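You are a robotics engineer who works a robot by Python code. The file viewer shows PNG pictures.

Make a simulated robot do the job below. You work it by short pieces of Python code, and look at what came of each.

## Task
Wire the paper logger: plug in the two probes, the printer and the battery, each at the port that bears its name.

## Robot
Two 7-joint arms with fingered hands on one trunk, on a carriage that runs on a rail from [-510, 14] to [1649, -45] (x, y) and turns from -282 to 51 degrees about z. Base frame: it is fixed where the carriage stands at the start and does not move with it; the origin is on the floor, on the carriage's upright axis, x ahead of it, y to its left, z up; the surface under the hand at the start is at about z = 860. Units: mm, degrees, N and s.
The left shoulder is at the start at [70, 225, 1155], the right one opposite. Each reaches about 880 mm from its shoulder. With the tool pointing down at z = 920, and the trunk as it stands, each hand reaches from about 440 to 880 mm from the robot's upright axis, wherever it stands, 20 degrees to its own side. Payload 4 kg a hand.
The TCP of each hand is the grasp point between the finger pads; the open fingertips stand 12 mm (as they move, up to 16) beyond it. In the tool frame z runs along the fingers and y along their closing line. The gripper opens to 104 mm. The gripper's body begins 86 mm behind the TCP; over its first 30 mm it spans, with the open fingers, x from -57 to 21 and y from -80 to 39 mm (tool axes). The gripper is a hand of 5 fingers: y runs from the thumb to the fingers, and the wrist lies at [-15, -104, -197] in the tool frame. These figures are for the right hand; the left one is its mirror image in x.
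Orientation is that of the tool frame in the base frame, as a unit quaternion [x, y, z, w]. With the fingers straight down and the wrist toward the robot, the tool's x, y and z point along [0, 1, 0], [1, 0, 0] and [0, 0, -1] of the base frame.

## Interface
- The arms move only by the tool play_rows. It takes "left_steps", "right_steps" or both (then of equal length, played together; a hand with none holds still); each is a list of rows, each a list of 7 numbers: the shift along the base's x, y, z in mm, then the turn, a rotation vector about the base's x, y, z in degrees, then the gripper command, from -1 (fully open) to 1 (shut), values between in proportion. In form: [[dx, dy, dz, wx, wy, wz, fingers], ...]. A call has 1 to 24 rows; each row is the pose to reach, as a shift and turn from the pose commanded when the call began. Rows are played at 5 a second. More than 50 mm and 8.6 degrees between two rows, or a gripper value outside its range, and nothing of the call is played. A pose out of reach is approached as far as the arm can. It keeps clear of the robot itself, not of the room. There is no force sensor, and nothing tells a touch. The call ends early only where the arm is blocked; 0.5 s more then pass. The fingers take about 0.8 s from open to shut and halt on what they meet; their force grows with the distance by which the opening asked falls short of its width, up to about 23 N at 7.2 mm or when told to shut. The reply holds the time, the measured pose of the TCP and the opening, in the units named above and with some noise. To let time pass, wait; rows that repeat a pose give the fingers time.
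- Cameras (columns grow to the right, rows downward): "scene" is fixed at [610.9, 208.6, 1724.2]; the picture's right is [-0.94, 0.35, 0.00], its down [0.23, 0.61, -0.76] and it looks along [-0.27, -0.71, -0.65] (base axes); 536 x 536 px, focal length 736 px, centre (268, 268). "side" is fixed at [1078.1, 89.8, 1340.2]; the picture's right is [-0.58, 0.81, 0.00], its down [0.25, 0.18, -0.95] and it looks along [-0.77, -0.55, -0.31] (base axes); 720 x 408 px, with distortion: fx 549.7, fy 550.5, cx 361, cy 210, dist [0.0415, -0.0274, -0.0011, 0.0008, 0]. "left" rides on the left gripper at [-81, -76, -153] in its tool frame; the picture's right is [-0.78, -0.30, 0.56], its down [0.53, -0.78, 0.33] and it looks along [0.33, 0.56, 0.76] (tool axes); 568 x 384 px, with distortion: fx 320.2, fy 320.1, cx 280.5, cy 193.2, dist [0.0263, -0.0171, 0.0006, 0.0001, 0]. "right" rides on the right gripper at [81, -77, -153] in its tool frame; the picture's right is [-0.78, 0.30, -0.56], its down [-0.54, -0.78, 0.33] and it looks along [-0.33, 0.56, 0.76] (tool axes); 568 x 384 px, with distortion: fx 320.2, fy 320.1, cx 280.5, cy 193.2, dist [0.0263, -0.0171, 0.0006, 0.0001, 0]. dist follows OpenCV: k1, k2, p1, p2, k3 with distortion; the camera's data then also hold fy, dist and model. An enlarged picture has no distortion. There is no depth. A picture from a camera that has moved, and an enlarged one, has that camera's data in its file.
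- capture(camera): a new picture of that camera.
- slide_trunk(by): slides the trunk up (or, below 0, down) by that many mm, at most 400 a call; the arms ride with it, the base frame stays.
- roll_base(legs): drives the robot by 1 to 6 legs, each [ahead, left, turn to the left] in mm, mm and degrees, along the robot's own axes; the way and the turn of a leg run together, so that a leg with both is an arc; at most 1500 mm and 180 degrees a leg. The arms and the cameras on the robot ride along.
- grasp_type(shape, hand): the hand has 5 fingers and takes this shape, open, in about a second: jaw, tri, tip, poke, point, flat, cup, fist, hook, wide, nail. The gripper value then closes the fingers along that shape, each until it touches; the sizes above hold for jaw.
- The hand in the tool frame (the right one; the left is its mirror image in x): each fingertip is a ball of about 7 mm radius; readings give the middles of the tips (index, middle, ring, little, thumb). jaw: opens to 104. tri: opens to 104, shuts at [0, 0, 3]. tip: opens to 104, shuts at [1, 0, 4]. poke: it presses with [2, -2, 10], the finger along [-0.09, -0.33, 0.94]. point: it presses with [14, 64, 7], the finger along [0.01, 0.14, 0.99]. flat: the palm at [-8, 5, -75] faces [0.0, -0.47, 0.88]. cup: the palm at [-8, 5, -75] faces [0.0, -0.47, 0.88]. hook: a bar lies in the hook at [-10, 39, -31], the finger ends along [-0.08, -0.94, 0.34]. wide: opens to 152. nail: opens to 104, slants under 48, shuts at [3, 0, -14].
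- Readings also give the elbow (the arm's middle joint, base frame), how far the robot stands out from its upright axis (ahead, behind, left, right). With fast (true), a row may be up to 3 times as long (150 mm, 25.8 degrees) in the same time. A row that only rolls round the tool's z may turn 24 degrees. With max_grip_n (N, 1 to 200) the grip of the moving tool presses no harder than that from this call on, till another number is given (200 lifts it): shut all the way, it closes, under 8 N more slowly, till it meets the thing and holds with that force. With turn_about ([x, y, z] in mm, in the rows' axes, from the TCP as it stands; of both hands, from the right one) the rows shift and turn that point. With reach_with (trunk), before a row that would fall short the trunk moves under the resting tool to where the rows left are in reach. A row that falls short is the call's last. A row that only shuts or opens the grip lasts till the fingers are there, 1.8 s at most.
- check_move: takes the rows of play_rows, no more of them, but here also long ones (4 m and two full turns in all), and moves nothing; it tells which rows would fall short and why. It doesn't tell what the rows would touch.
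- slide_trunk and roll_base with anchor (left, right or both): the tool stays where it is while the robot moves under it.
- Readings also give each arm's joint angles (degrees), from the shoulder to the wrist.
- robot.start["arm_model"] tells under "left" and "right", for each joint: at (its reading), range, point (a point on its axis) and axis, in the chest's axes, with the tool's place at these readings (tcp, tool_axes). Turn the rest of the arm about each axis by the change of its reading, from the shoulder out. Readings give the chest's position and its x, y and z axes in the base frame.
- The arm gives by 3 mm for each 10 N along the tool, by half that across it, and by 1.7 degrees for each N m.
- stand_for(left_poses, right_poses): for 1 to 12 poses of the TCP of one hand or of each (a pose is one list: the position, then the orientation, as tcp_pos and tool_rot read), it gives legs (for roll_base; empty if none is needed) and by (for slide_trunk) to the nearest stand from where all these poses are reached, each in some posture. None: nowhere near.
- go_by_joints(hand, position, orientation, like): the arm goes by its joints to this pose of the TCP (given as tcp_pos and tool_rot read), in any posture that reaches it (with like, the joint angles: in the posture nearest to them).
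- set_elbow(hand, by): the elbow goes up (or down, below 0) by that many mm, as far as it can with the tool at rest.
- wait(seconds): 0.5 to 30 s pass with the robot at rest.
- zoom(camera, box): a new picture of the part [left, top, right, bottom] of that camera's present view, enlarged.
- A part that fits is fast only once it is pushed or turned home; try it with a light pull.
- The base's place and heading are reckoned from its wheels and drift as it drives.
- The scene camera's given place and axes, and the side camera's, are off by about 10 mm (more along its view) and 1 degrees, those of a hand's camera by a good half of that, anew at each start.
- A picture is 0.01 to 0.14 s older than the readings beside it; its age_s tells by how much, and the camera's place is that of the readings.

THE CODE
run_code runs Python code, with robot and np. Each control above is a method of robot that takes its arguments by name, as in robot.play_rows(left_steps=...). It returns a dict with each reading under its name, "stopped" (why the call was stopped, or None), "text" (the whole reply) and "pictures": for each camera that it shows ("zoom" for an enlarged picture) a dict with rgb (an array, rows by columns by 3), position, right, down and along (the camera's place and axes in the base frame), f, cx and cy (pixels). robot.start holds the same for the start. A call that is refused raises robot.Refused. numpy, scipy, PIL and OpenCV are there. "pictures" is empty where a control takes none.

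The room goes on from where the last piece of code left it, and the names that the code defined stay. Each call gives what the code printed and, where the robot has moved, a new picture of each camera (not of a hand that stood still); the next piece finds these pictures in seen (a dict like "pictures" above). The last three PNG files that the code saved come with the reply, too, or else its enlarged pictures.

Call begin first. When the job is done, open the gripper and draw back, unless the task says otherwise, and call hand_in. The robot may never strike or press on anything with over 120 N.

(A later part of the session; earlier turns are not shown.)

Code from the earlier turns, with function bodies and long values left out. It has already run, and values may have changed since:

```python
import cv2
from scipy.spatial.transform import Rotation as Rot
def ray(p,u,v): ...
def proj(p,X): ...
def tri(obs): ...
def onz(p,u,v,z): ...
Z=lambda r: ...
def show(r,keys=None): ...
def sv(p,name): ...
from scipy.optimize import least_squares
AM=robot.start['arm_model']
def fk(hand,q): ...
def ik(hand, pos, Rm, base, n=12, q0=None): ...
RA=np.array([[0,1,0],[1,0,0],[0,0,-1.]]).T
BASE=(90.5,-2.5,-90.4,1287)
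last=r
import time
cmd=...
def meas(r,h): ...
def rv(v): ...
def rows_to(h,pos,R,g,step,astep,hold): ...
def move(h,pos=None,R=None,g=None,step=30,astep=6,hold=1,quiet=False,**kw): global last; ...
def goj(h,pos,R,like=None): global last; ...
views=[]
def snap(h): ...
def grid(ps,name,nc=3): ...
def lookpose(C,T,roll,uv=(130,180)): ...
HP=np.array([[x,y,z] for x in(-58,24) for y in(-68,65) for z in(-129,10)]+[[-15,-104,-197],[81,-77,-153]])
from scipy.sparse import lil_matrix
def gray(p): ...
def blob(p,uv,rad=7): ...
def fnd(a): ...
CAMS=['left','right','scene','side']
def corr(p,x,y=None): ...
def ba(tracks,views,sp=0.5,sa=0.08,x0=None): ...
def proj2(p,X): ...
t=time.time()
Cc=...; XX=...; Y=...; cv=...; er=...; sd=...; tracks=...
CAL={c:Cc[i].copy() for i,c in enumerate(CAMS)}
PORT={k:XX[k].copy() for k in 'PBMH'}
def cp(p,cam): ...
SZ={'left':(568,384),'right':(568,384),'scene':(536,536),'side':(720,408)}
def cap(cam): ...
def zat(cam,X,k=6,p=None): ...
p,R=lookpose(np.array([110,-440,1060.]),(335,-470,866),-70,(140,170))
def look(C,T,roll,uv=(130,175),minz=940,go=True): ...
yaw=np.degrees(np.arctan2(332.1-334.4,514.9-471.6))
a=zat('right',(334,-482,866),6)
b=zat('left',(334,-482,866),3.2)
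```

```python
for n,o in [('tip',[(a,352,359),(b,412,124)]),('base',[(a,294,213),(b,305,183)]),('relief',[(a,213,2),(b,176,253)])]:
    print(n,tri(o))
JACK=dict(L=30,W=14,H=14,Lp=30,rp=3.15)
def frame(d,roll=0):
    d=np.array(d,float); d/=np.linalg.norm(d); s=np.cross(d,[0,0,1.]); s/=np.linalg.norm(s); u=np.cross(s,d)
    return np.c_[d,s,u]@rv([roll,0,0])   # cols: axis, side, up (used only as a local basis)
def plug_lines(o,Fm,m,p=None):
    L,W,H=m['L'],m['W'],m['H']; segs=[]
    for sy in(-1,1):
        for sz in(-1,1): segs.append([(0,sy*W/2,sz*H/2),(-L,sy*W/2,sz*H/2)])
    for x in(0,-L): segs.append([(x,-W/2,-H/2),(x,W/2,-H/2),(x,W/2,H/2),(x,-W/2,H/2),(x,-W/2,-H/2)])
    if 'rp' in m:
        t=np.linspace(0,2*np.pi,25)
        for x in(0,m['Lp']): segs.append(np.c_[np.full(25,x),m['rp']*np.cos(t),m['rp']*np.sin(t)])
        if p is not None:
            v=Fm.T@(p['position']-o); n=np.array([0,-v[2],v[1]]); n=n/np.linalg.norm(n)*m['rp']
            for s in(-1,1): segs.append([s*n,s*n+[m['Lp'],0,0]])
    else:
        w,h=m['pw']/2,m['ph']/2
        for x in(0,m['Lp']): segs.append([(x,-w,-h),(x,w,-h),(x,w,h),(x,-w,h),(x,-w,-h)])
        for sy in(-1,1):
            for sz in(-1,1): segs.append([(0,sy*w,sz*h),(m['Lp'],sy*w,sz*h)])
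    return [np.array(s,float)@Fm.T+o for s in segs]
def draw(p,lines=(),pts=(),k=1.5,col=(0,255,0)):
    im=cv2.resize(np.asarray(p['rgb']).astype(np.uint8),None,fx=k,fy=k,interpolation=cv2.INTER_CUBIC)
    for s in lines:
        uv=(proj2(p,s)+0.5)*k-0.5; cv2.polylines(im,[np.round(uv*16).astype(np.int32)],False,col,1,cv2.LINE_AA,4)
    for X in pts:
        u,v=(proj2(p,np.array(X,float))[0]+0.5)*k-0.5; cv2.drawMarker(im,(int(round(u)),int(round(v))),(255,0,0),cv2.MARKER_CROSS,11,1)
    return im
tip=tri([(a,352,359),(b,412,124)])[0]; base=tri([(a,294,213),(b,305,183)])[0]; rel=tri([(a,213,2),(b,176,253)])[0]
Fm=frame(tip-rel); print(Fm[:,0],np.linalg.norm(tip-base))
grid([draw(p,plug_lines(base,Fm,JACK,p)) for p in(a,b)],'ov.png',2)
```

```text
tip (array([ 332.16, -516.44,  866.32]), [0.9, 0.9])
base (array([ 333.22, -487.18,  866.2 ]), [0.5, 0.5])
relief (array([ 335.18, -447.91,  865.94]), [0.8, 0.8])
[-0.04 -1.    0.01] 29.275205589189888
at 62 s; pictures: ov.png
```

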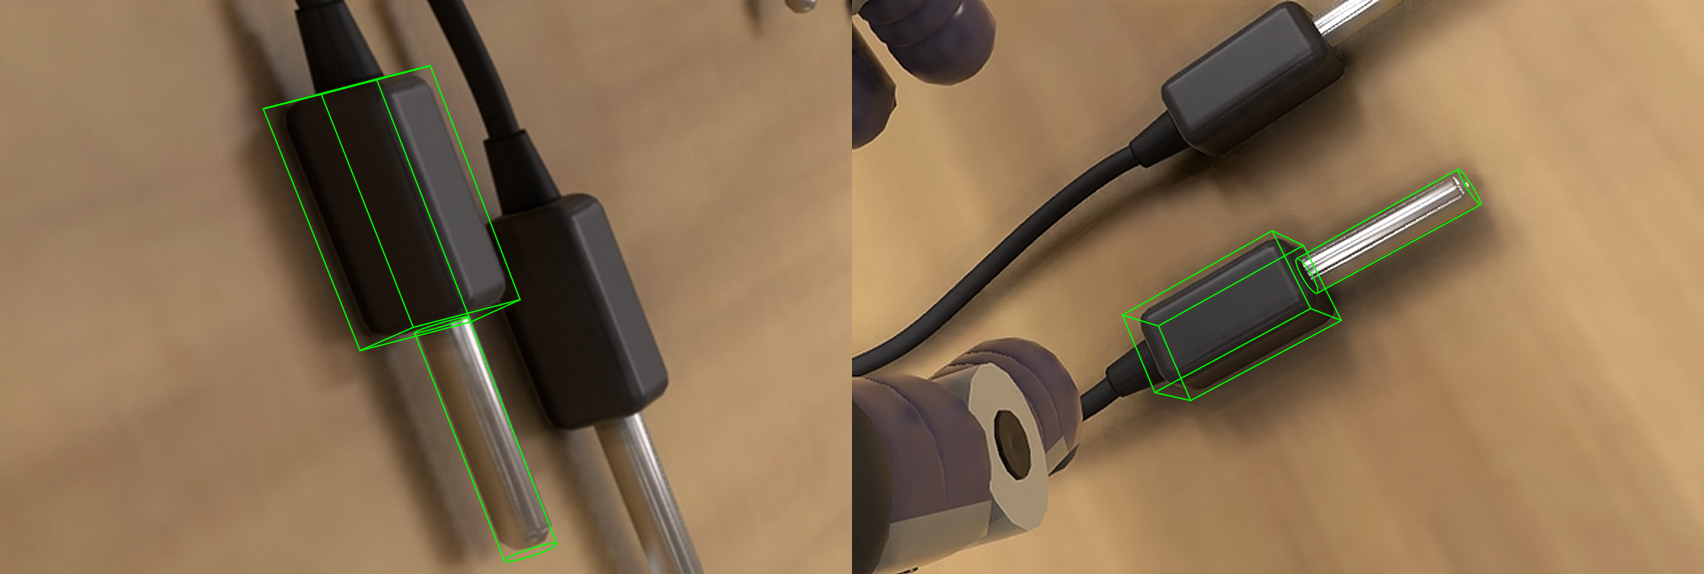

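```python
print(tri([(a,337,90),(b,190,102)]),tri([(a,411,279),(b,312,20)]))
JACK=dict(L=29,W=14,H=14,Lp=29.5,rp=3.1)
def settle(h,pos,R=None,n=2,tol=0.4,**kw):
    # bring the measured TCP to pos
    pos=np.array(pos,float); move(h,pos+off[h],R,hold=2,quiet=True,**kw)
    for i in range(n):
        e=pos-np.array(last[h+'_tcp_pos'])
        if np.linalg.norm(e)<tol: break
        off[h]=off[h]+e; move(h,pos+off[h],hold=2,quiet=True)
    print(h,'meas',last[h+'_tcp_pos'],'want',pos,'off',off[h],'open',last[h+'_opening'])
off={'left':np.zeros(3),'right':np.zeros(3)}
d=Fm[:,0]; yaw=np.degrees(np.arctan2(d[0],-d[1])); print(yaw)
TILT=-4
RG=rv([0,0,yaw])@rv([TILT,0,0])@RA; print(RG)
gp=base-d*16.5; gp[2]=872.3; print(gp)
look((-40,-420,1020),(334,-480,866),-75,uv=(110,175))
settle('left',gp+[-1.2,0,22],RG,g=0.58)
print(last['left_fingertips'])
def tips(h='left',r=None):
    r=r or last; p,R=meas(r,h); return np.array(r[h+'_fingertips'])@R.T+p
print(tips())
a=zat('right',gp+[0,-8,6],5); b=zat('left',gp+[0,-8,6],3); c=zat('side',gp+[0,-8,6],6)
grid([draw(p,plug_lines(base,Fm,JACK,p),tips()[[0,1,4]],k=1.2) for p in(a,b)]+[c],'ov.png',2)
```

```text
(array([ 368.11, -470.19,  866.2 ]), [0.6, 0.6]) (array([ 368.29, -510.09,  866.21]), [0.2, 0.2])
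-2.52240137104157
[[ 0.04  1.   -0.  ]
 [ 1.   -0.04 -0.07]
 [-0.07  0.   -1.  ]]
[ 333.95 -470.7   872.3 ]
tcp [ 125. -513. 1026.] minz 969.0 wrist [ -87. -487. 1092.] [  28.   24.  -36.   98.  103.  -54. -103.]
right at [ 123.8 -514.3 1026.2] err [-0.95 -0.92  0.33] [0.03 0.02 0.11] open 8.4 stopped None
left meas [334.9, -470.4, 894.0] want [ 332.75 -470.7   894.3 ] off [ 0.29 -0.39  0.3 ] open 21.2
[[-8.1, 17.8, 4.3], [8.8, 18.4, 4.5], [25.4, -7.0, -55.3], [35.5, -7.6, -61.5], [0.0, -18.9, 2.5]]
[[ 352.34 -479.52  890.28]
 [ 353.62 -462.72  888.84]
 [ 329.18 -440.74  947.29]
 [ 329.02 -430.2   952.73]
 [ 316.01 -469.81  891.53]]
at 66 s; pictures: scene, right, left, side, ov.png
```

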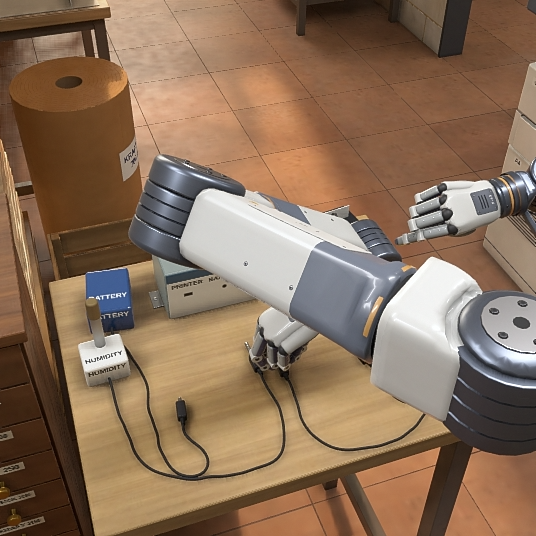

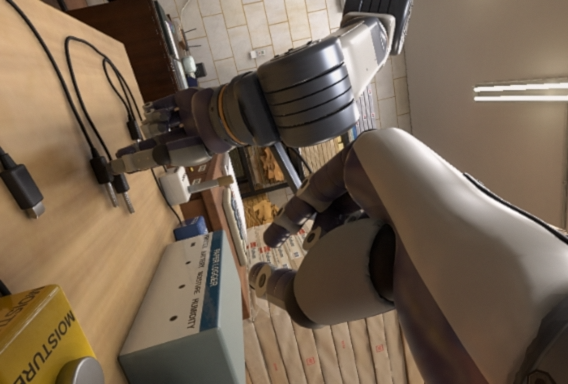

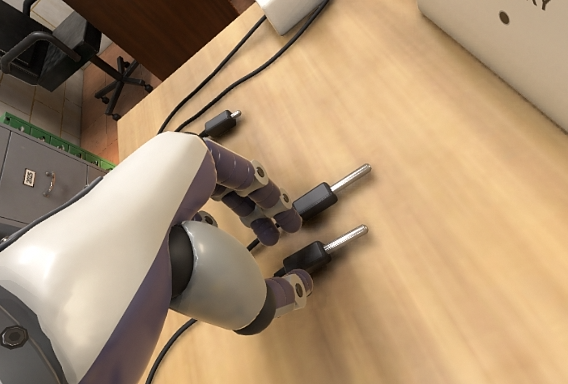

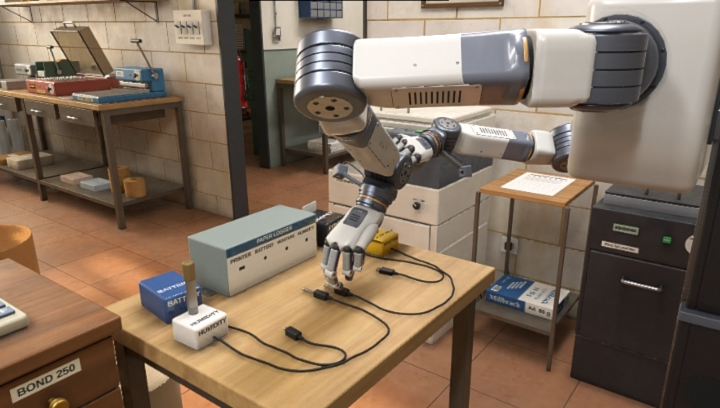

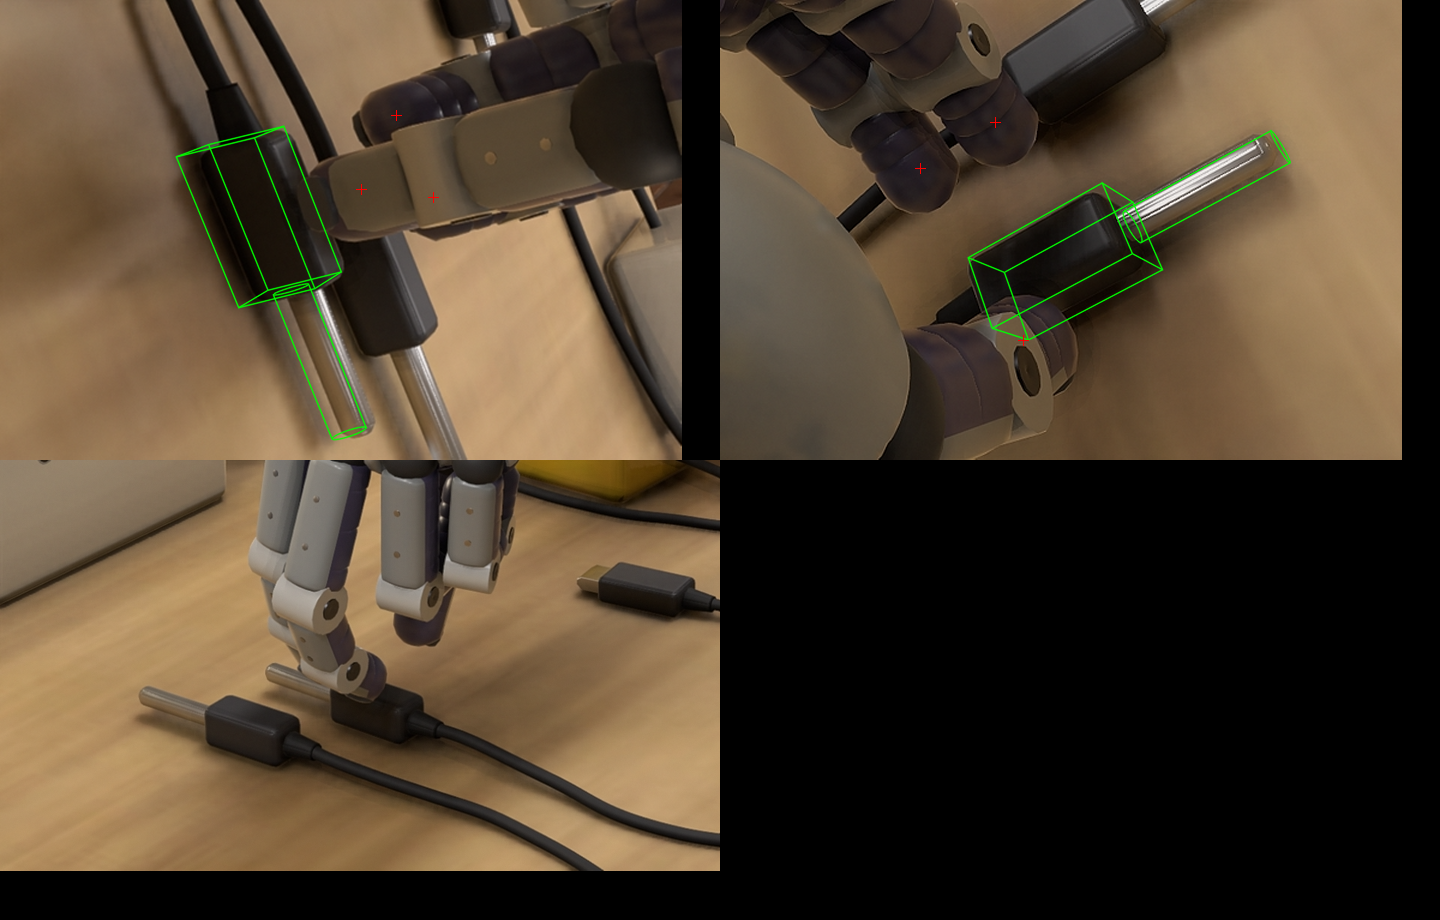

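```python
box=[300,200,395,264]
def zb(cam,box): return cp(robot.zoom(camera=cam,box=box)['pictures']['zoom'],cam)
ref=zb('left',box); Xt=base+d*26
u0,v0=proj2(ref,Xt)[0]; print(u0,v0)
g0=gray(ref); T=g0[int(v0)-45:int(v0)+45,int(u0)-60:int(u0)+45]
def track(p):
    m=cv2.matchTemplate(gray(p),T,cv2.TM_CCOEFF_NORMED); _,s,_,l=cv2.minMaxLoc(m)
    return np.array([l[0]-(int(u0)-60)+u0,l[1]-(int(v0)-45)+v0])
P0=cmd['left'][0].copy()
for dx in [0,0,-1,-2,-3,-4,-3,-2,-1,0,1,2,1,0,-1,-2]:
    move('left',P0+[dx,0,0],hold=2,quiet=True); p=zb('left',box); uv=track(p)
    X=onz(p,*uv,866.3)
    print(dx,'read-cmd',np.array(last['left_tcp_pos'])-P0,'plug seen - ref',X-Xt, 'pix',uv-[u0,v0], last['left_joint angles'])
```

```text
384.66820853594743 181.63550030219278
0 read-cmd [ 1.76  0.49 -0.5 ] plug seen - ref [ 0.06 -0.06 -0.05] pix [-1.  1.] [89.8, 32.8, -126.4, 107.7, -113.9, 91.3, -8.4]
0 read-cmd [ 1.76  0.49 -0.5 ] plug seen - ref [ 0.12  0.02 -0.05] pix [-2.  1.] [89.8, 32.8, -126.4, 107.7, -113.9, 91.3, -8.4]
-1 read-cmd [-0.54  0.79 -1.4 ] plug seen - ref [-1.2  -0.69 -0.05] pix [-3. -9.] [89.8, 32.7, -126.3, 107.7, -113.8, 91.3, -8.3]
-2 read-cmd [-1.14 -0.31 -0.6 ] plug seen - ref [-1.7  -1.38 -0.05] pix [-18. -19.] [89.7, 32.4, -126.2, 107.5, -113.7, 91.4, -8.3]
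-3 read-cmd [-0.84  0.59 -1.1 ] plug seen - ref [-0.62 -1.26 -0.05] pix [-19. -29.] [89.7, 32.3, -126.1, 107.5, -113.6, 91.5, -8.1]
-4 read-cmd [-3.94 -0.21 -0.7 ] plug seen - ref [ 0.27 -0.64 -0.05] pix [-31. -37.] [89.6, 32.0, -126.0, 107.3, -113.5, 91.5, -8.1]
-3 read-cmd [-2.24  0.29 -1.1 ] plug seen - ref [-0.13 -0.93 -0.05] pix [-18. -30.] [89.6, 32.3, -126.1, 107.5, -113.6, 91.5, -8.1]
-2 read-cmd [-2.34  0.19 -1.  ] plug seen - ref [-0.1  -0.85 -0.05] pix [-19. -30.] [89.6, 32.2, -126.1, 107.5, -113.6, 91.5, -8.1]
-1 read-cmd [-2.24  0.79 -0.3 ] plug seen - ref [ 0.24 -0.08 -0.05] pix [ -6. -13.] [89.7, 32.6, -126.2, 107.6, -113.8, 91.4, -8.3]
0 read-cmd [ 0.46  0.09 -0.7 ] plug seen - ref [-1.6  -2.49 -0.05] pix [-3. -1.] [89.9, 32.8, -126.2, 107.7, -113.8, 91.4, -8.4]
1 read-cmd [1.96 1.19 1.3 ] plug seen - ref [-0.71 -2.17 -0.05] pix [8. 6.] [89.9, 33.0, -126.3, 107.9, -113.9, 91.4, -8.4]
2 read-cmd [ 2.26 -0.31  0.4 ] plug seen - ref [-0.16 -1.08 -0.05] pix [ 9. 15.] [89.9, 33.1, -126.4, 107.9, -113.9, 91.3, -8.6]
1 read-cmd [ 1.56 -0.11 -0.3 ] plug seen - ref [-0.63 -0.59 -0.05] pix [1. 4.] [89.9, 32.9, -126.3, 107.8, -113.9, 91.4, -8.4]
0 read-cmd [-1.44 -0.61  1.6 ] plug seen - ref [-1.57 -0.58 -0.05] pix [-5.  0.] [90.0, 32.7, -126.1, 107.8, -113.7, 91.5, -8.5]
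-1 read-cmd [-0.34  0.29  2.2 ] plug seen - ref [-0.34 -0.46 -0.05] pix [-6. -9.] [89.9, 32.6, -126.1, 107.8, -113.6, 91.6, -8.4]
-2 read-cmd [-3.54  1.59  0.8 ] plug seen - ref [-0.98 -0.56 -0.05] pix [ -7. -19.] [89.9, 32.5, -126.0, 107.8, -113.6, 91.7, -8.2]
at 77 s; pictures: scene, left, side, 127_zoom.png, 129_zoom.png, 131_zoom.png
```

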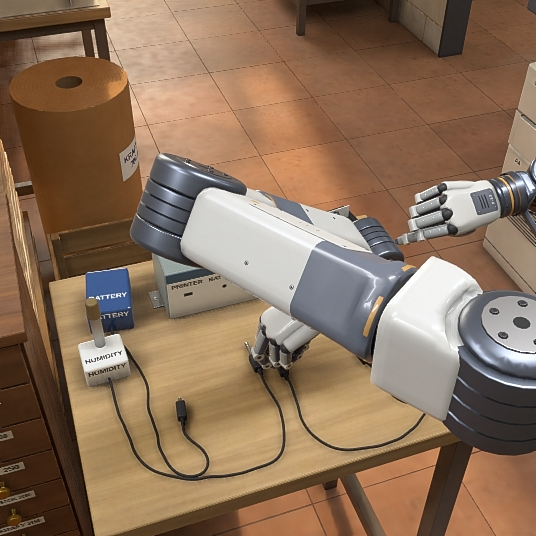

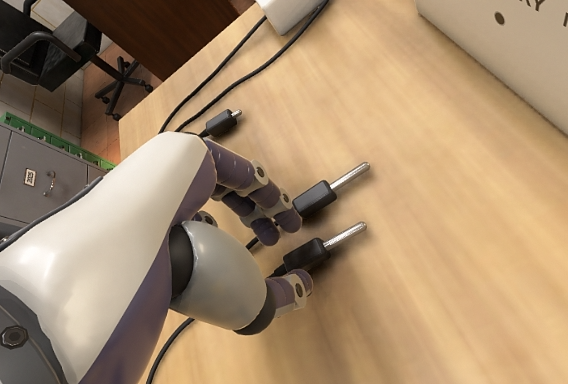

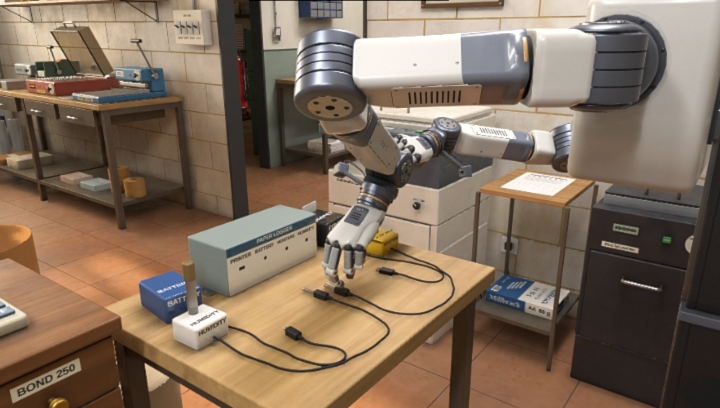

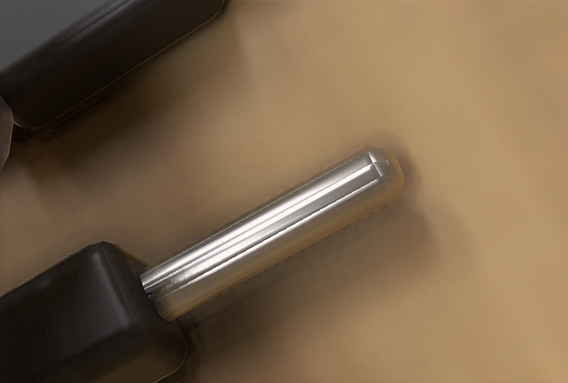

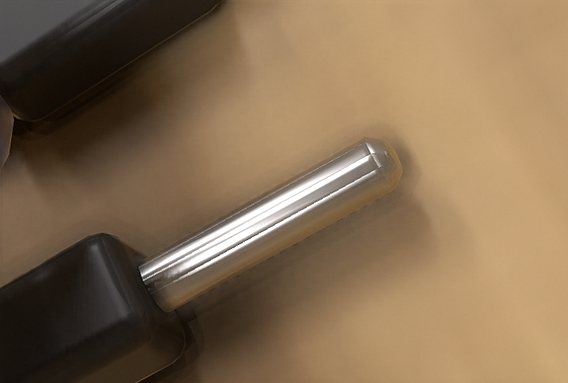

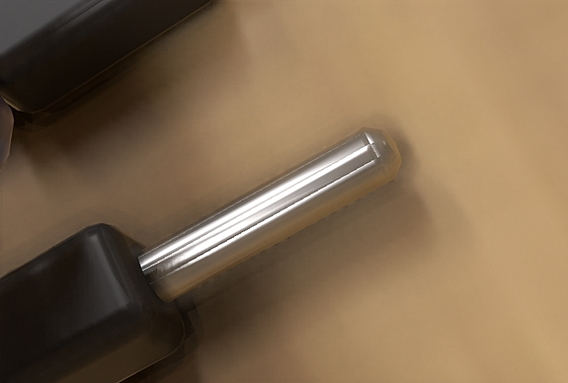

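```python
off={'left':np.zeros(3),'right':np.zeros(3)}
move('left',gp+[-1.2,0,22],hold=1,quiet=True)
move('left',gp+[-1.2,0,0.3],step=5,hold=2)
print(tips())
a=zat('right',gp+[0,-8,0],6); b=zat('left',gp+[0,-8,0],3); c=zat('side',gp+[0,-8,0],6)
grid([a,b,c],'ov.png',2)
```

```text
left at [ 333.3 -471.   871.8] err [ 0.55 -0.3  -0.8 ] [-0.21  0.08  0.17] open 21.3 stopped None
[[ 350.74 -480.12  868.08]
 [ 352.02 -463.32  866.64]
 [ 327.58 -441.34  925.09]
 [ 327.42 -430.8   930.53]
 [ 314.41 -470.41  869.33]]
at 80 s; pictures: scene, left, side, ov.png
```

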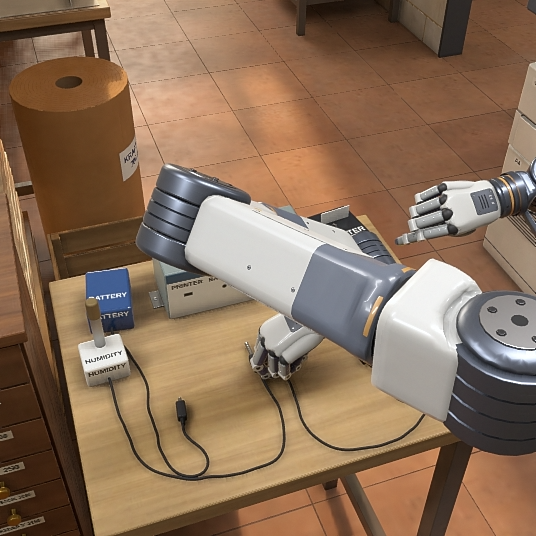

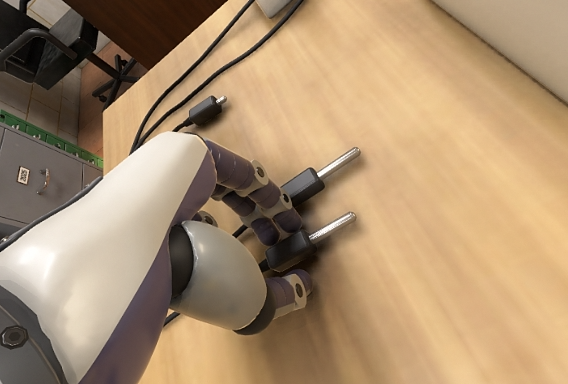

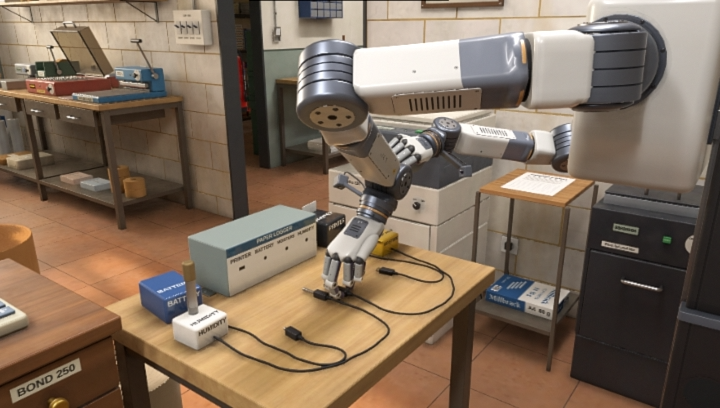

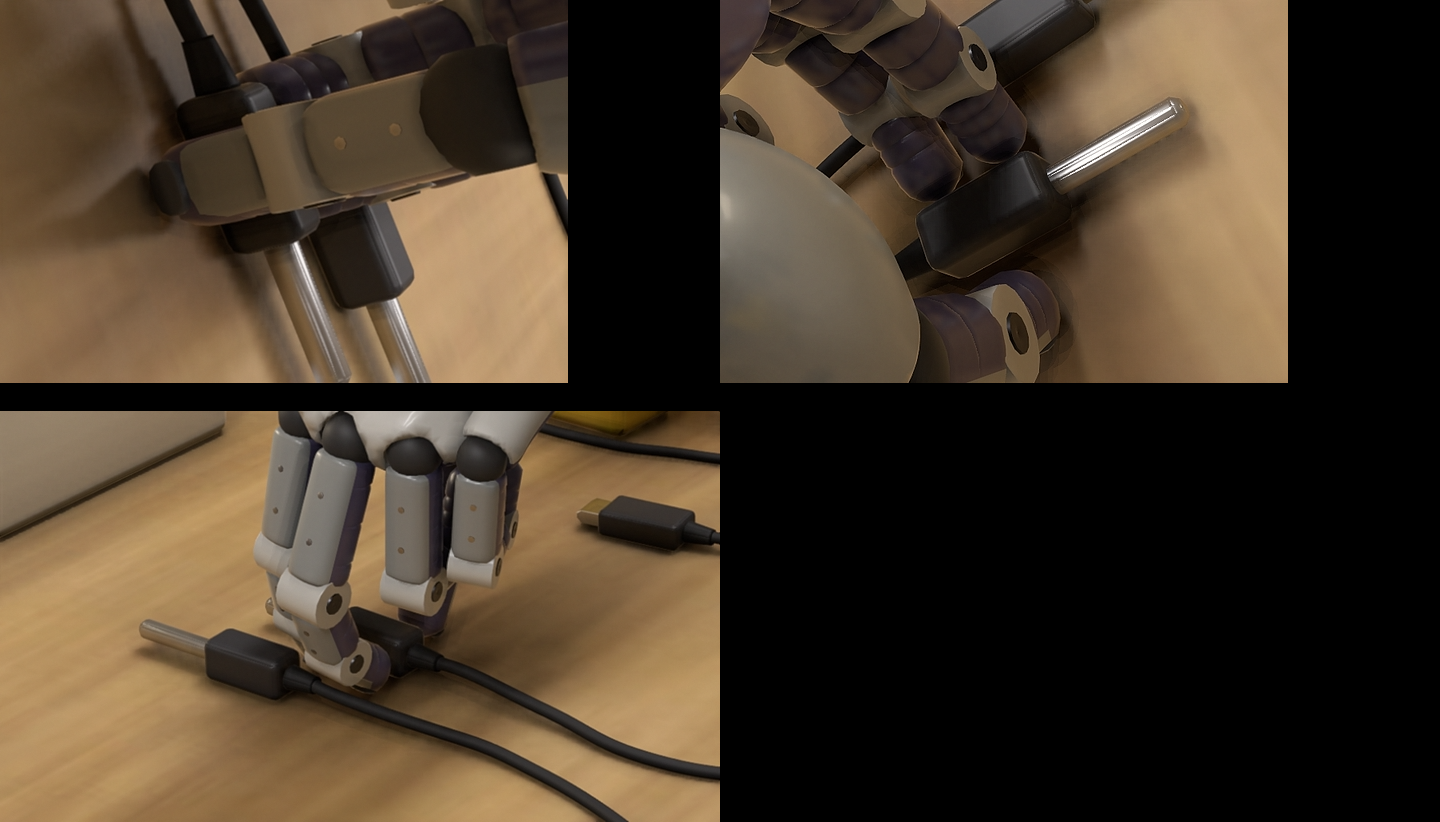

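```python
move('left',gp+[0,0,0.3],hold=1,quiet=True)
move('left',g=1.0,hold=4,max_grip_n=200); print(last['left_fingertips'])
b0=zat('left',gp+[0,-8,0],3)
move('left',gp+[0,0,22],step=6,hold=2); print(last['left_fingertips'])
X=cmd['left'][0]+[0,-18,-4]
a=zat('right',X,5); b=zat('left',X,3); c=zat('side',X,6)
grid([b0,b,a,c],'ov.png',2)
```

```text
left at [ 333.2 -472.2  872.4] err [-0.75 -1.5  -0.2 ] [-0.21  0.08  0.17] open 8.4 stopped None
[[-8.7, 10.9, 4.5], [9.6, 12.1, 3.0], [25.3, -5.7, -63.8], [37.6, -5.8, -70.3], [1.2, -13.1, 2.7]]
left at [ 333.4 -471.4  894.6] err [-0.55 -0.7   0.3 ] [-0.13  0.16  0.17] open 8.4 stopped None
[[-8.7, 10.9, 4.5], [9.6, 12.1, 3.0], [25.0, -3.4, -65.1], [37.6, -5.8, -70.3], [1.2, -13.1, 2.7]]
at 83 s; pictures: scene, left, side, ov.png
```

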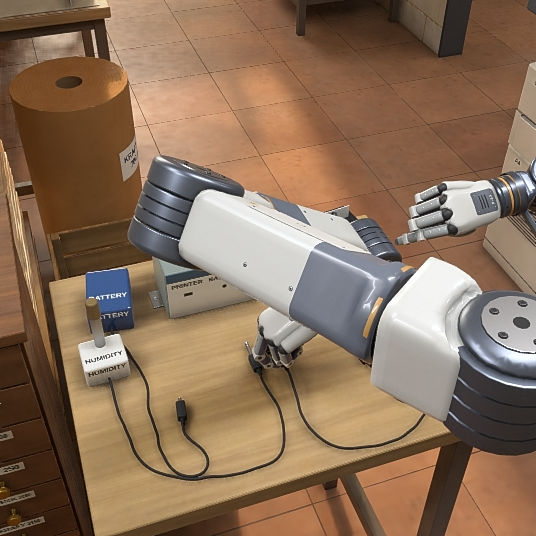

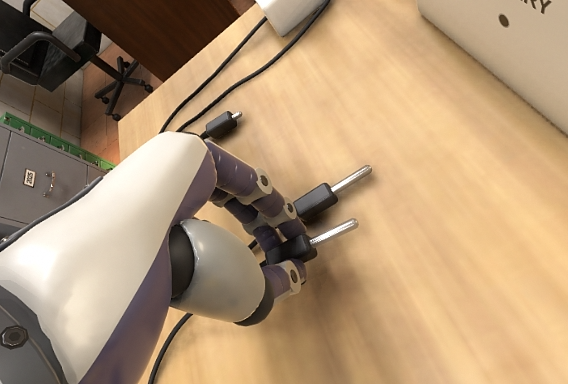

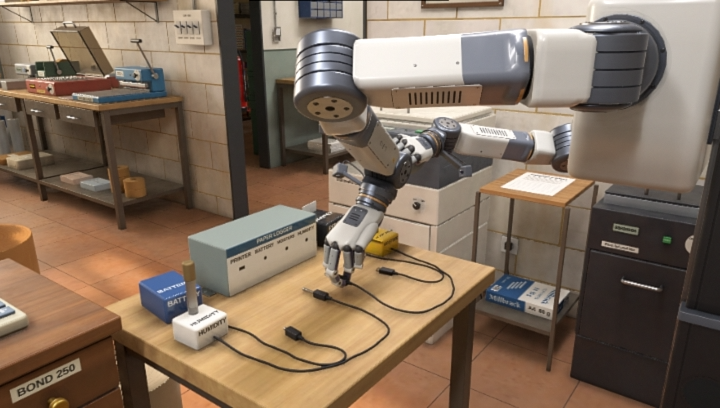

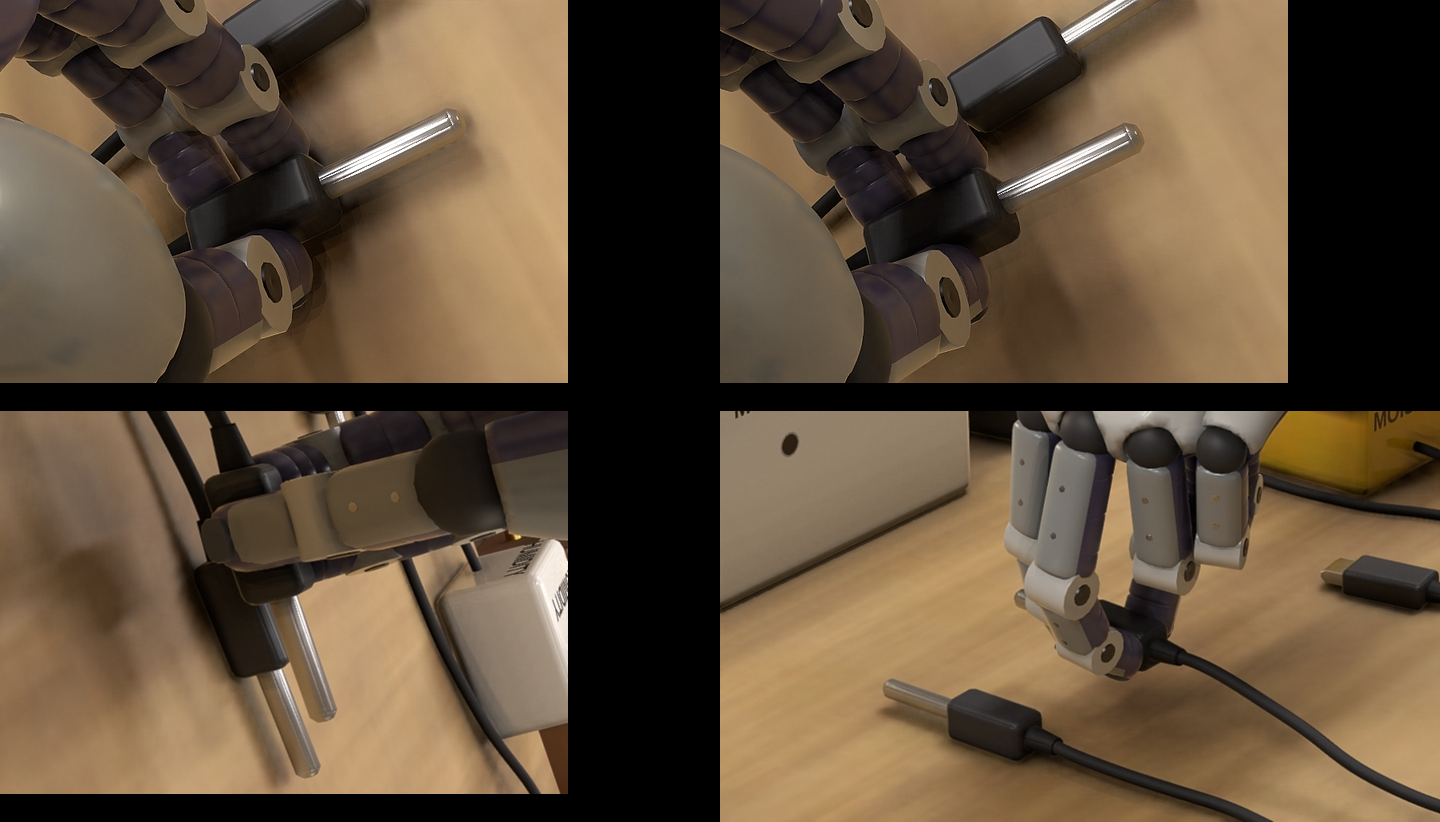

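```python
NF=np.array([0.027,0.9996,0]); NF/=np.linalg.norm(NF)   # face normal
EX=np.cross(NF,[0,0,1.])                                   # along the face, +x
def spheres(h,p,R,elbow=None):
    s=-1 if h=='left' else 1
    L=[((0,0,-5),22),((-8,5,-45),42),((-17,-15,-95),48),((-15,-55,-135),45),((-15,-104,-197),62),((81,-77,-153),32),((35,-85,-165),25)]
    out=[(R@(np.array(c,float)*[s,1,1])+p,r) for c,r in L]
    if elbow is not None:
        w=out[4][0]
        out+=[(w+(np.array(elbow)-w)*t,52) for t in(.25,.5,.75,1)]
    return out
def clear(A,B): return min(np.linalg.norm(a-b)-ra-rb for a,ra in A for b,rb in B)
RI=rv([0,0,-1.55])@rv([TILT,0,0])@RA
def lefts(pos,R):
    o=ik('left',pos,R,BASE,n=1,q0=np.array(last['left_joint angles'])); return spheres('left',np.array(pos),R,o[0][2])
LS={k:lefts(PORT[k]+NF*17+[0,0,6],RI)+lefts(PORT[k]+NF*70+[0,0,6],RI) for k in 'MH'}
for C in [(-30,-400,1000),(20,-380,1010),(60,-380,1000),(20,-330,1020),(-60,-380,1030),(60,-330,1010)]:
    for roll in(-80,-60,-45):
        p,R=lookpose(np.array(C,float),(285,-620,909),roll,(100,160)); S=spheres('right',p,R)
        print(C,roll,p.round(0),'minz',round(min(c[2]-r for c,r in S)),[round(clear(S,LS[k])) for k in 'MH'])
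```

```text
(-30, -400, 1000) -80 [  72. -555. 1040.] minz 968 [62, 5]
(-30, -400, 1000) -60 [  54. -570. 1013.] minz 968 [90, 37]
(-30, -400, 1000) -45 [  43. -574.  988.] minz 961 [111, 60]
(20, -380, 1010) -80 [ 103. -547. 1043.] minz 978 [27, -28]
(20, -380, 1010) -60 [  82. -559. 1016.] minz 978 [58, 5]
(20, -380, 1010) -45 [  70. -562.  991.] minz 972 [82, 33]
(60, -380, 1000) -80 [ 129. -553. 1034.] minz 968 [3, -43]
(60, -380, 1000) -60 [ 107. -563. 1007.] minz 968 [38, -8]
(60, -380, 1000) -45 [  95. -565.  982.] minz 963 [64, 20]
(20, -330, 1020) -80 [  87. -504. 1053.] minz 988 [47, -5]
(20, -330, 1020) -60 [  65. -514. 1026.] minz 988 [72, 19]
(20, -330, 1020) -45 [  53. -516. 1001.] minz 982 [94, 42]
(-60, -380, 1030) -80 [  44. -535. 1062.] minz 998 [85, 26]
(-60, -380, 1030) -60 [  24. -550. 1035.] minz 998 [110, 52]
(-60, -380, 1030) -45 [  13. -554. 1011.] minz 992 [130, 74]
(60, -330, 1010) -80 [ 112. -509. 1044.] minz 978 [22, -24]
(60, -330, 1010) -60 [  90. -517. 1017.] minz 978 [51, 1]
(60, -330, 1010) -45 [  78. -518.  992.] minz 973 [74, 26]
at 83 s; pictures: none, as the robot has not moved
```

```python
look((15,-380,1005),(285,-620,909),-45,uv=(100,160),minz=925)
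pre=PORT['M']+NF*(46+30)+[0,0,6.3]
move('left',[334,-480,918],step=12,hold=0,quiet=True)
move('left',pre,RI,step=15,hold=3)
X=pre-NF*32+[0,0,-6]
a=zat('right',X,6); b=zat('left',X,6); c=zat('side',X,6); e=zat('right',PORT['M']+NF*14,6)
grid([a,b,e,c],'ov.png',2)
```

```text
tcp [  67. -562.  989.] minz 925.0 wrist [ -88. -406. 1030.] [ 44.  44. -79. 107. 116.  23. -73.]
right at [  64.7 -560.7  987.1] err [-2.2  0.8 -1.7] [ 0.26 -0.27  0.  ] open 8.4 stopped None
left at [ 314.2 -551.6  914.1] err [-0.68 -0.25 -1.59] [ 0.03 -0.13  0.18] open 8.6 stopped None
at 89 s; pictures: scene, right, left, side, ov.png
```

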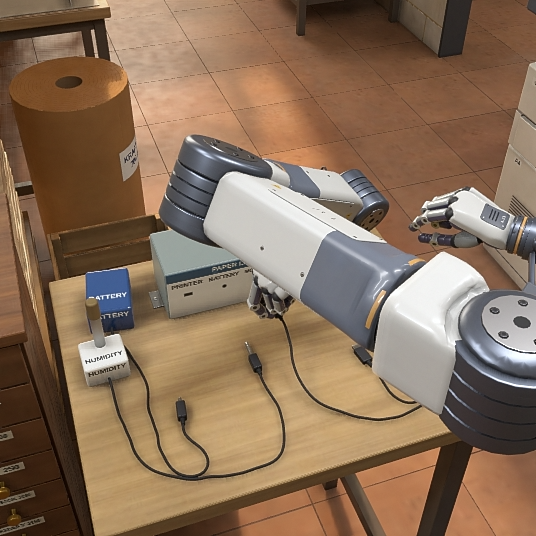

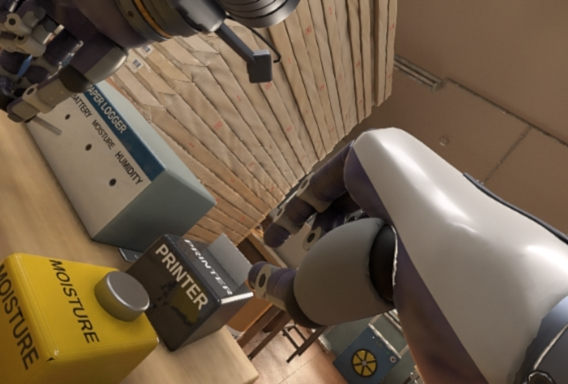

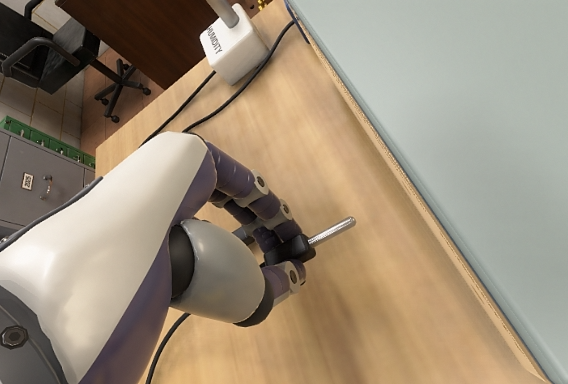

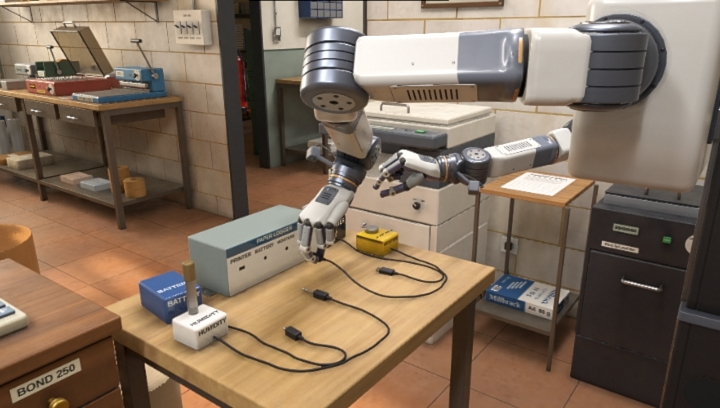

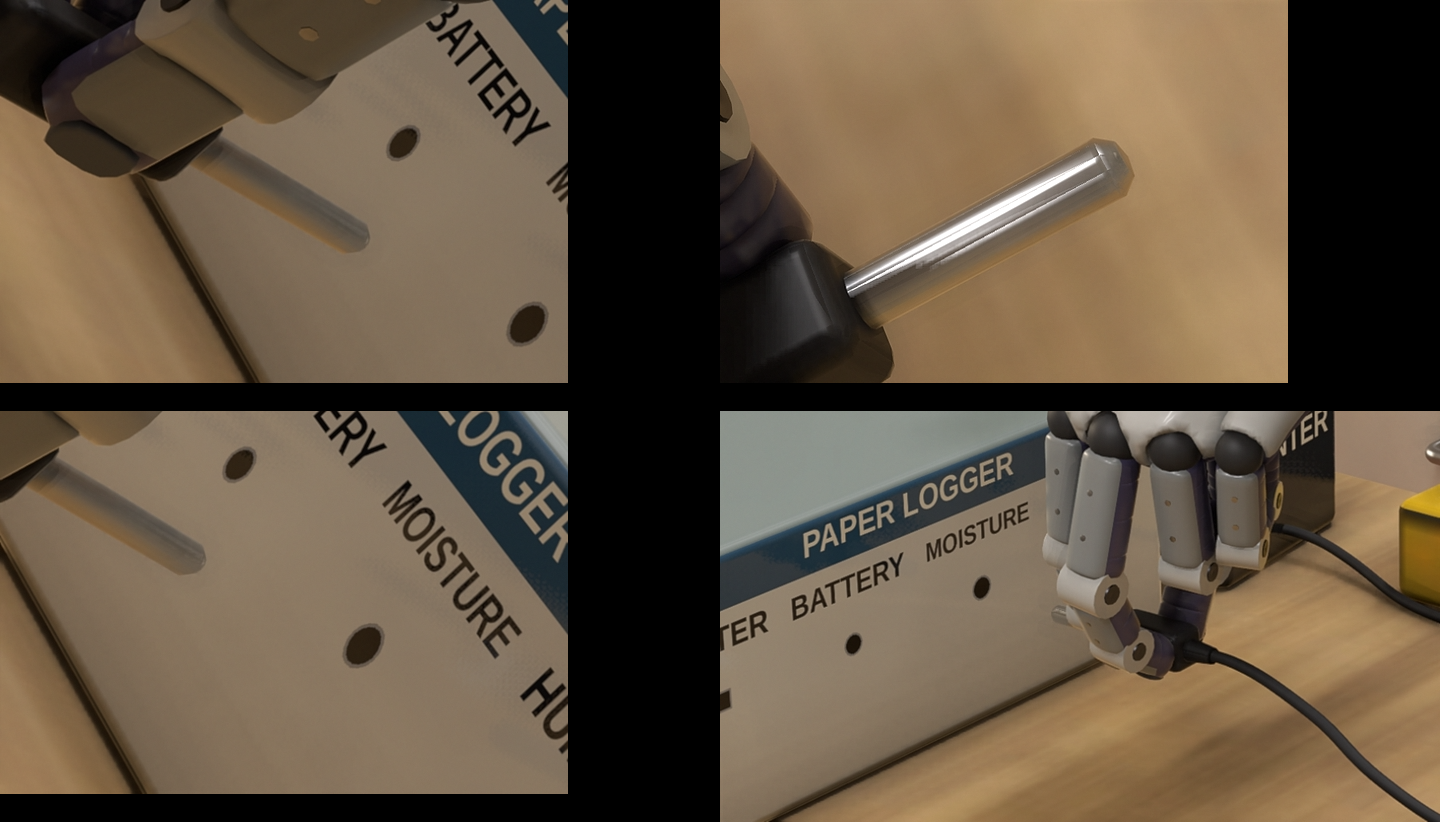

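```python
def crop(p,c,w=200,h=140,k=4,lines=(),pts=(),stretch=True,ticks=True):
    im=np.asarray(p['rgb']).astype(np.float32); H,W=im.shape[:2]
    x0=int(np.clip(c[0]-w/2,0,W-w)); y0=int(np.clip(c[1]-h/2,0,H-h)); im=im[y0:y0+h,x0:x0+w]
    if stretch:
        lo,hi=np.percentile(im,[1,99]); im=np.clip((im-lo)/(hi-lo),0,1)**0.85*255
    q=dict(p); q['rgb']=im; q['cx']=p['cx']-x0; q['cy']=p['cy']-y0
    out=draw(q,lines,pts,k=k)
    if ticks:
        for x in range((x0//20+1)*20,x0+w,20):
            X=int((x-x0+.5)*k); cv2.line(out,(X,0),(X,8),(0,255,255),1); cv2.putText(out,str(x),(X-12,20),0,0.4,(0,255,255),1)
        for y in range((y0//20+1)*20,y0+h,20):
            Y=int((y-y0+.5)*k); cv2.line(out,(0,Y),(8,Y),(0,255,255),1); cv2.putText(out,str(y),(10,Y+4),0,0.4,(0,255,255),1)
    return out
def axis_from(lines):
    N=[]
    for p,u1,u2 in lines:
        n=np.cross(ray(p,*u1)[1],ray(p,*u2)[1]); N.append(n/np.linalg.norm(n))
    d=np.linalg.svd(np.array(N))[2][-1]; return d if d[1]<0 else -d
def ang(d): return 'yaw %.1f pitch %.1f'%(np.degrees(np.arctan2(d@EX,-d@NF)),np.degrees(np.arcsin(d[2])))
def pinlines(p,uv1,uv2,rpx):
    # refine the pin's image axis by its two silhouette edges
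    from scipy.ndimage import map_coordinates, gaussian_filter
    im=gaussian_filter(np.asarray(p['rgb']).astype(float),(0.8,0.8,0)); uv1=np.array(uv1,float); uv2=np.array(uv2,float)
    t=(uv2-uv1)/np.linalg.norm(uv2-uv1); n=np.array([-t[1],t[0]]); s=np.linspace(0.1,0.9,40); out=[]
    for sg in(-1,1):
        best=(-1,0,0)
        for o1 in np.arange(-5,5.01,0.25):
            for o2 in np.arange(-5,5.01,0.25):
                P=uv1+np.outer(s,uv2-uv1)+np.outer(sg*rpx+o1+(o2-o1)*s,n)
                g=np.array([map_coordinates(im[...,ch],(P+n).T[::-1],order=1)-map_coordinates(im[...,ch],(P-n).T[::-1],order=1) for ch in range(3)])
                sc=np.sqrt(np.linalg.norm(g,axis=0)).mean()
                if sc>best[0]: best=(sc,sg*rpx+o1,sg*rpx+o2)
        out.append(best)
    print('edges',np.round(out,2).tolist())
    return uv1+n*(out[0][1]+out[1][1])/2, uv2+n*(out[0][2]+out[1][2])/2
la=pinlines(a,(212,153),(352,233),18); lb=pinlines(b,(148,296),(385,172),33)
print(la,lb)
d=axis_from([(a,*la),(b,*lb)]); print(d,ang(d))
tip,er=tri([(a,363,240),(b,402,163)]); print(tip,er)
Fm=frame(d); base=tip-d*29.5
grid([crop(a,(290,195),240,170,3.5,plug_lines(base,Fm,JACK,a)),crop(b,(270,235),340,240,2.5,plug_lines(base,Fm,JACK,b))],'ov.png',2)
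```

```text
edges [[5.43, -19.5, -15.25], [4.08, 21.0, 21.75]]
edges [[4.71, -30.75, -34.5], [3.95, 30.5, 29.5]]
(array([211.63, 153.65]), array([350.39, 235.82])) (array([147.94, 295.89]), array([383.84, 169.78]))
[-0.03 -1.   -0.02] yaw -0.2 pitch -1.4
[ 310.11 -594.92  910.01] [0.3, 0.3]
at 89 s; pictures: ov.png
```

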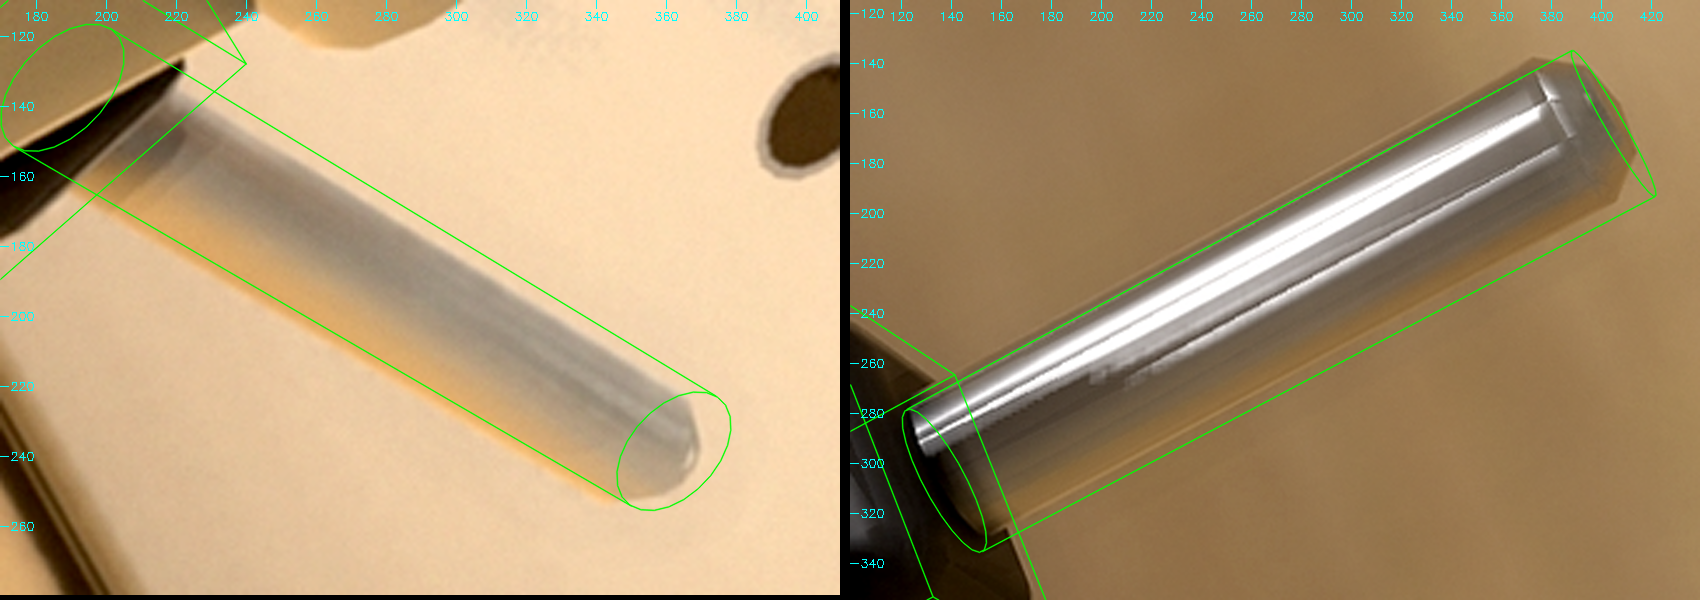

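```python
def pin_lines(tip,d,p,rp=3.17,Lp=29.5,ch=1.5):
    Fm=frame(d); t=np.linspace(0,2*np.pi,25); segs=[np.c_[np.full(25,-ch),rp*np.cos(t),rp*np.sin(t)],np.c_[np.zeros(25),(rp-ch)*np.cos(t),(rp-ch)*np.sin(t)],np.c_[np.full(25,-Lp),rp*np.cos(t),rp*np.sin(t)]]
    v=Fm.T@(p['position']-tip); n=np.array([0,-v[2],v[1]]); n=n/np.linalg.norm(n)*rp
    for s in(-1,1): segs.append([s*n+[-ch,0,0],s*n+[-Lp,0,0]])
    return [np.array(s,float)@Fm.T+tip for s in segs]
def anchor(p,X,rad=26,guess=None):
    u=proj2(p,X)[0]; bb=blob(p,u if guess is None else guess,rad); q=dict(p); q['cx']=p['cx']+bb[0]-u[0]; q['cy']=p['cy']+bb[1]-u[1]
    print(p['cam'],'hole at',bb,'shift',bb-u); return q
def align_rot(d,t):
    ax=np.cross(d,t); return Rot.from_rotvec(ax/ max(np.linalg.norm(ax),1e-9)*np.arcsin(np.linalg.norm(ax))).as_matrix()
# refit the side camera's turn so that it agrees at the ports
def fixcam(i,cam):
    def f(x): 
        q=corr(views[i],x); return np.r_[np.concatenate([(proj2(q,PORT[k])[0]-dict(tracks[k])[i]) for k in 'PBMH'])/0.5, x/np.array([25,25,25,1,1,1])]
    s=least_squares(f,np.zeros(6)); CAL[cam]=s.x; print(cam,s.x,np.abs(s.fun[:8]).max())
fixcam(13,'scene'); fixcam(14,'side')
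aa=anchor(a,PORT['M']); tip,er=tri([(aa,362,241),(b,402,161)]); print(tip,er)
TT=cmd['left'][1].T@(tip-cmd['left'][0]); DT=cmd['left'][1].T@d; print('tip in tool',TT)
Rn=align_rot(d,-NF)@cmd['left'][1]
def tip_to(X,R=None,**kw):
    R=cmd['left'][1] if R is None else R; return move('left',np.array(X)-R@TT,R,**kw)
tip_to(PORT['M']+NF*6,Rn,step=8,hold=3)
def rel(k,gap=5,rad=(26,16)):
    a=anchor(zat('right',PORT[k]+NF*gap,6),PORT[k],rad[0]); c=anchor(zat('side',PORT[k]+NF*gap,6),PORT[k],rad[1]); return a,c
a,c=rel('M')
def showrel(X,d=None,**kw):
    d=-NF if d is None else d
    grid([crop(a,proj2(a,X)[0],170,130,5,pin_lines(X,d,a,**kw)),crop(c,proj2(c,X)[0],106,81,8,pin_lines(X,d,c,**kw)),crop(a,proj2(a,X)[0],170,130,5),crop(c,proj2(c,X)[0],106,81,8)],'ov.png',2)
showrel(PORT['M']+NF*6)
```

```text
scene [-1.58 14.58  6.73 -0.45 -0.03 -0.1 ] 0.12411954223995281
side [ 6.08  3.09  2.26 -0.29  0.31  0.17] 0.10305854003706827
right hole at [526.97 323.7 ] shift [12.76  3.19]
[ 311.31 -594.46  908.55] [0.2, 0.2]
tip in tool [-42.59  -2.4   10.13]
left at [ 315.6 -577.3  914.2] err [-0.8   0.74 -1.28] [-0.12 -0.07 -0.05] open 8.7 stopped None
right hole at [319.01 205.82] shift [13.11  3.85]
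side hole at [350.99 200.68] shift [0.07 0.44]
at 90 s; pictures: scene, left, side, ov.png
```

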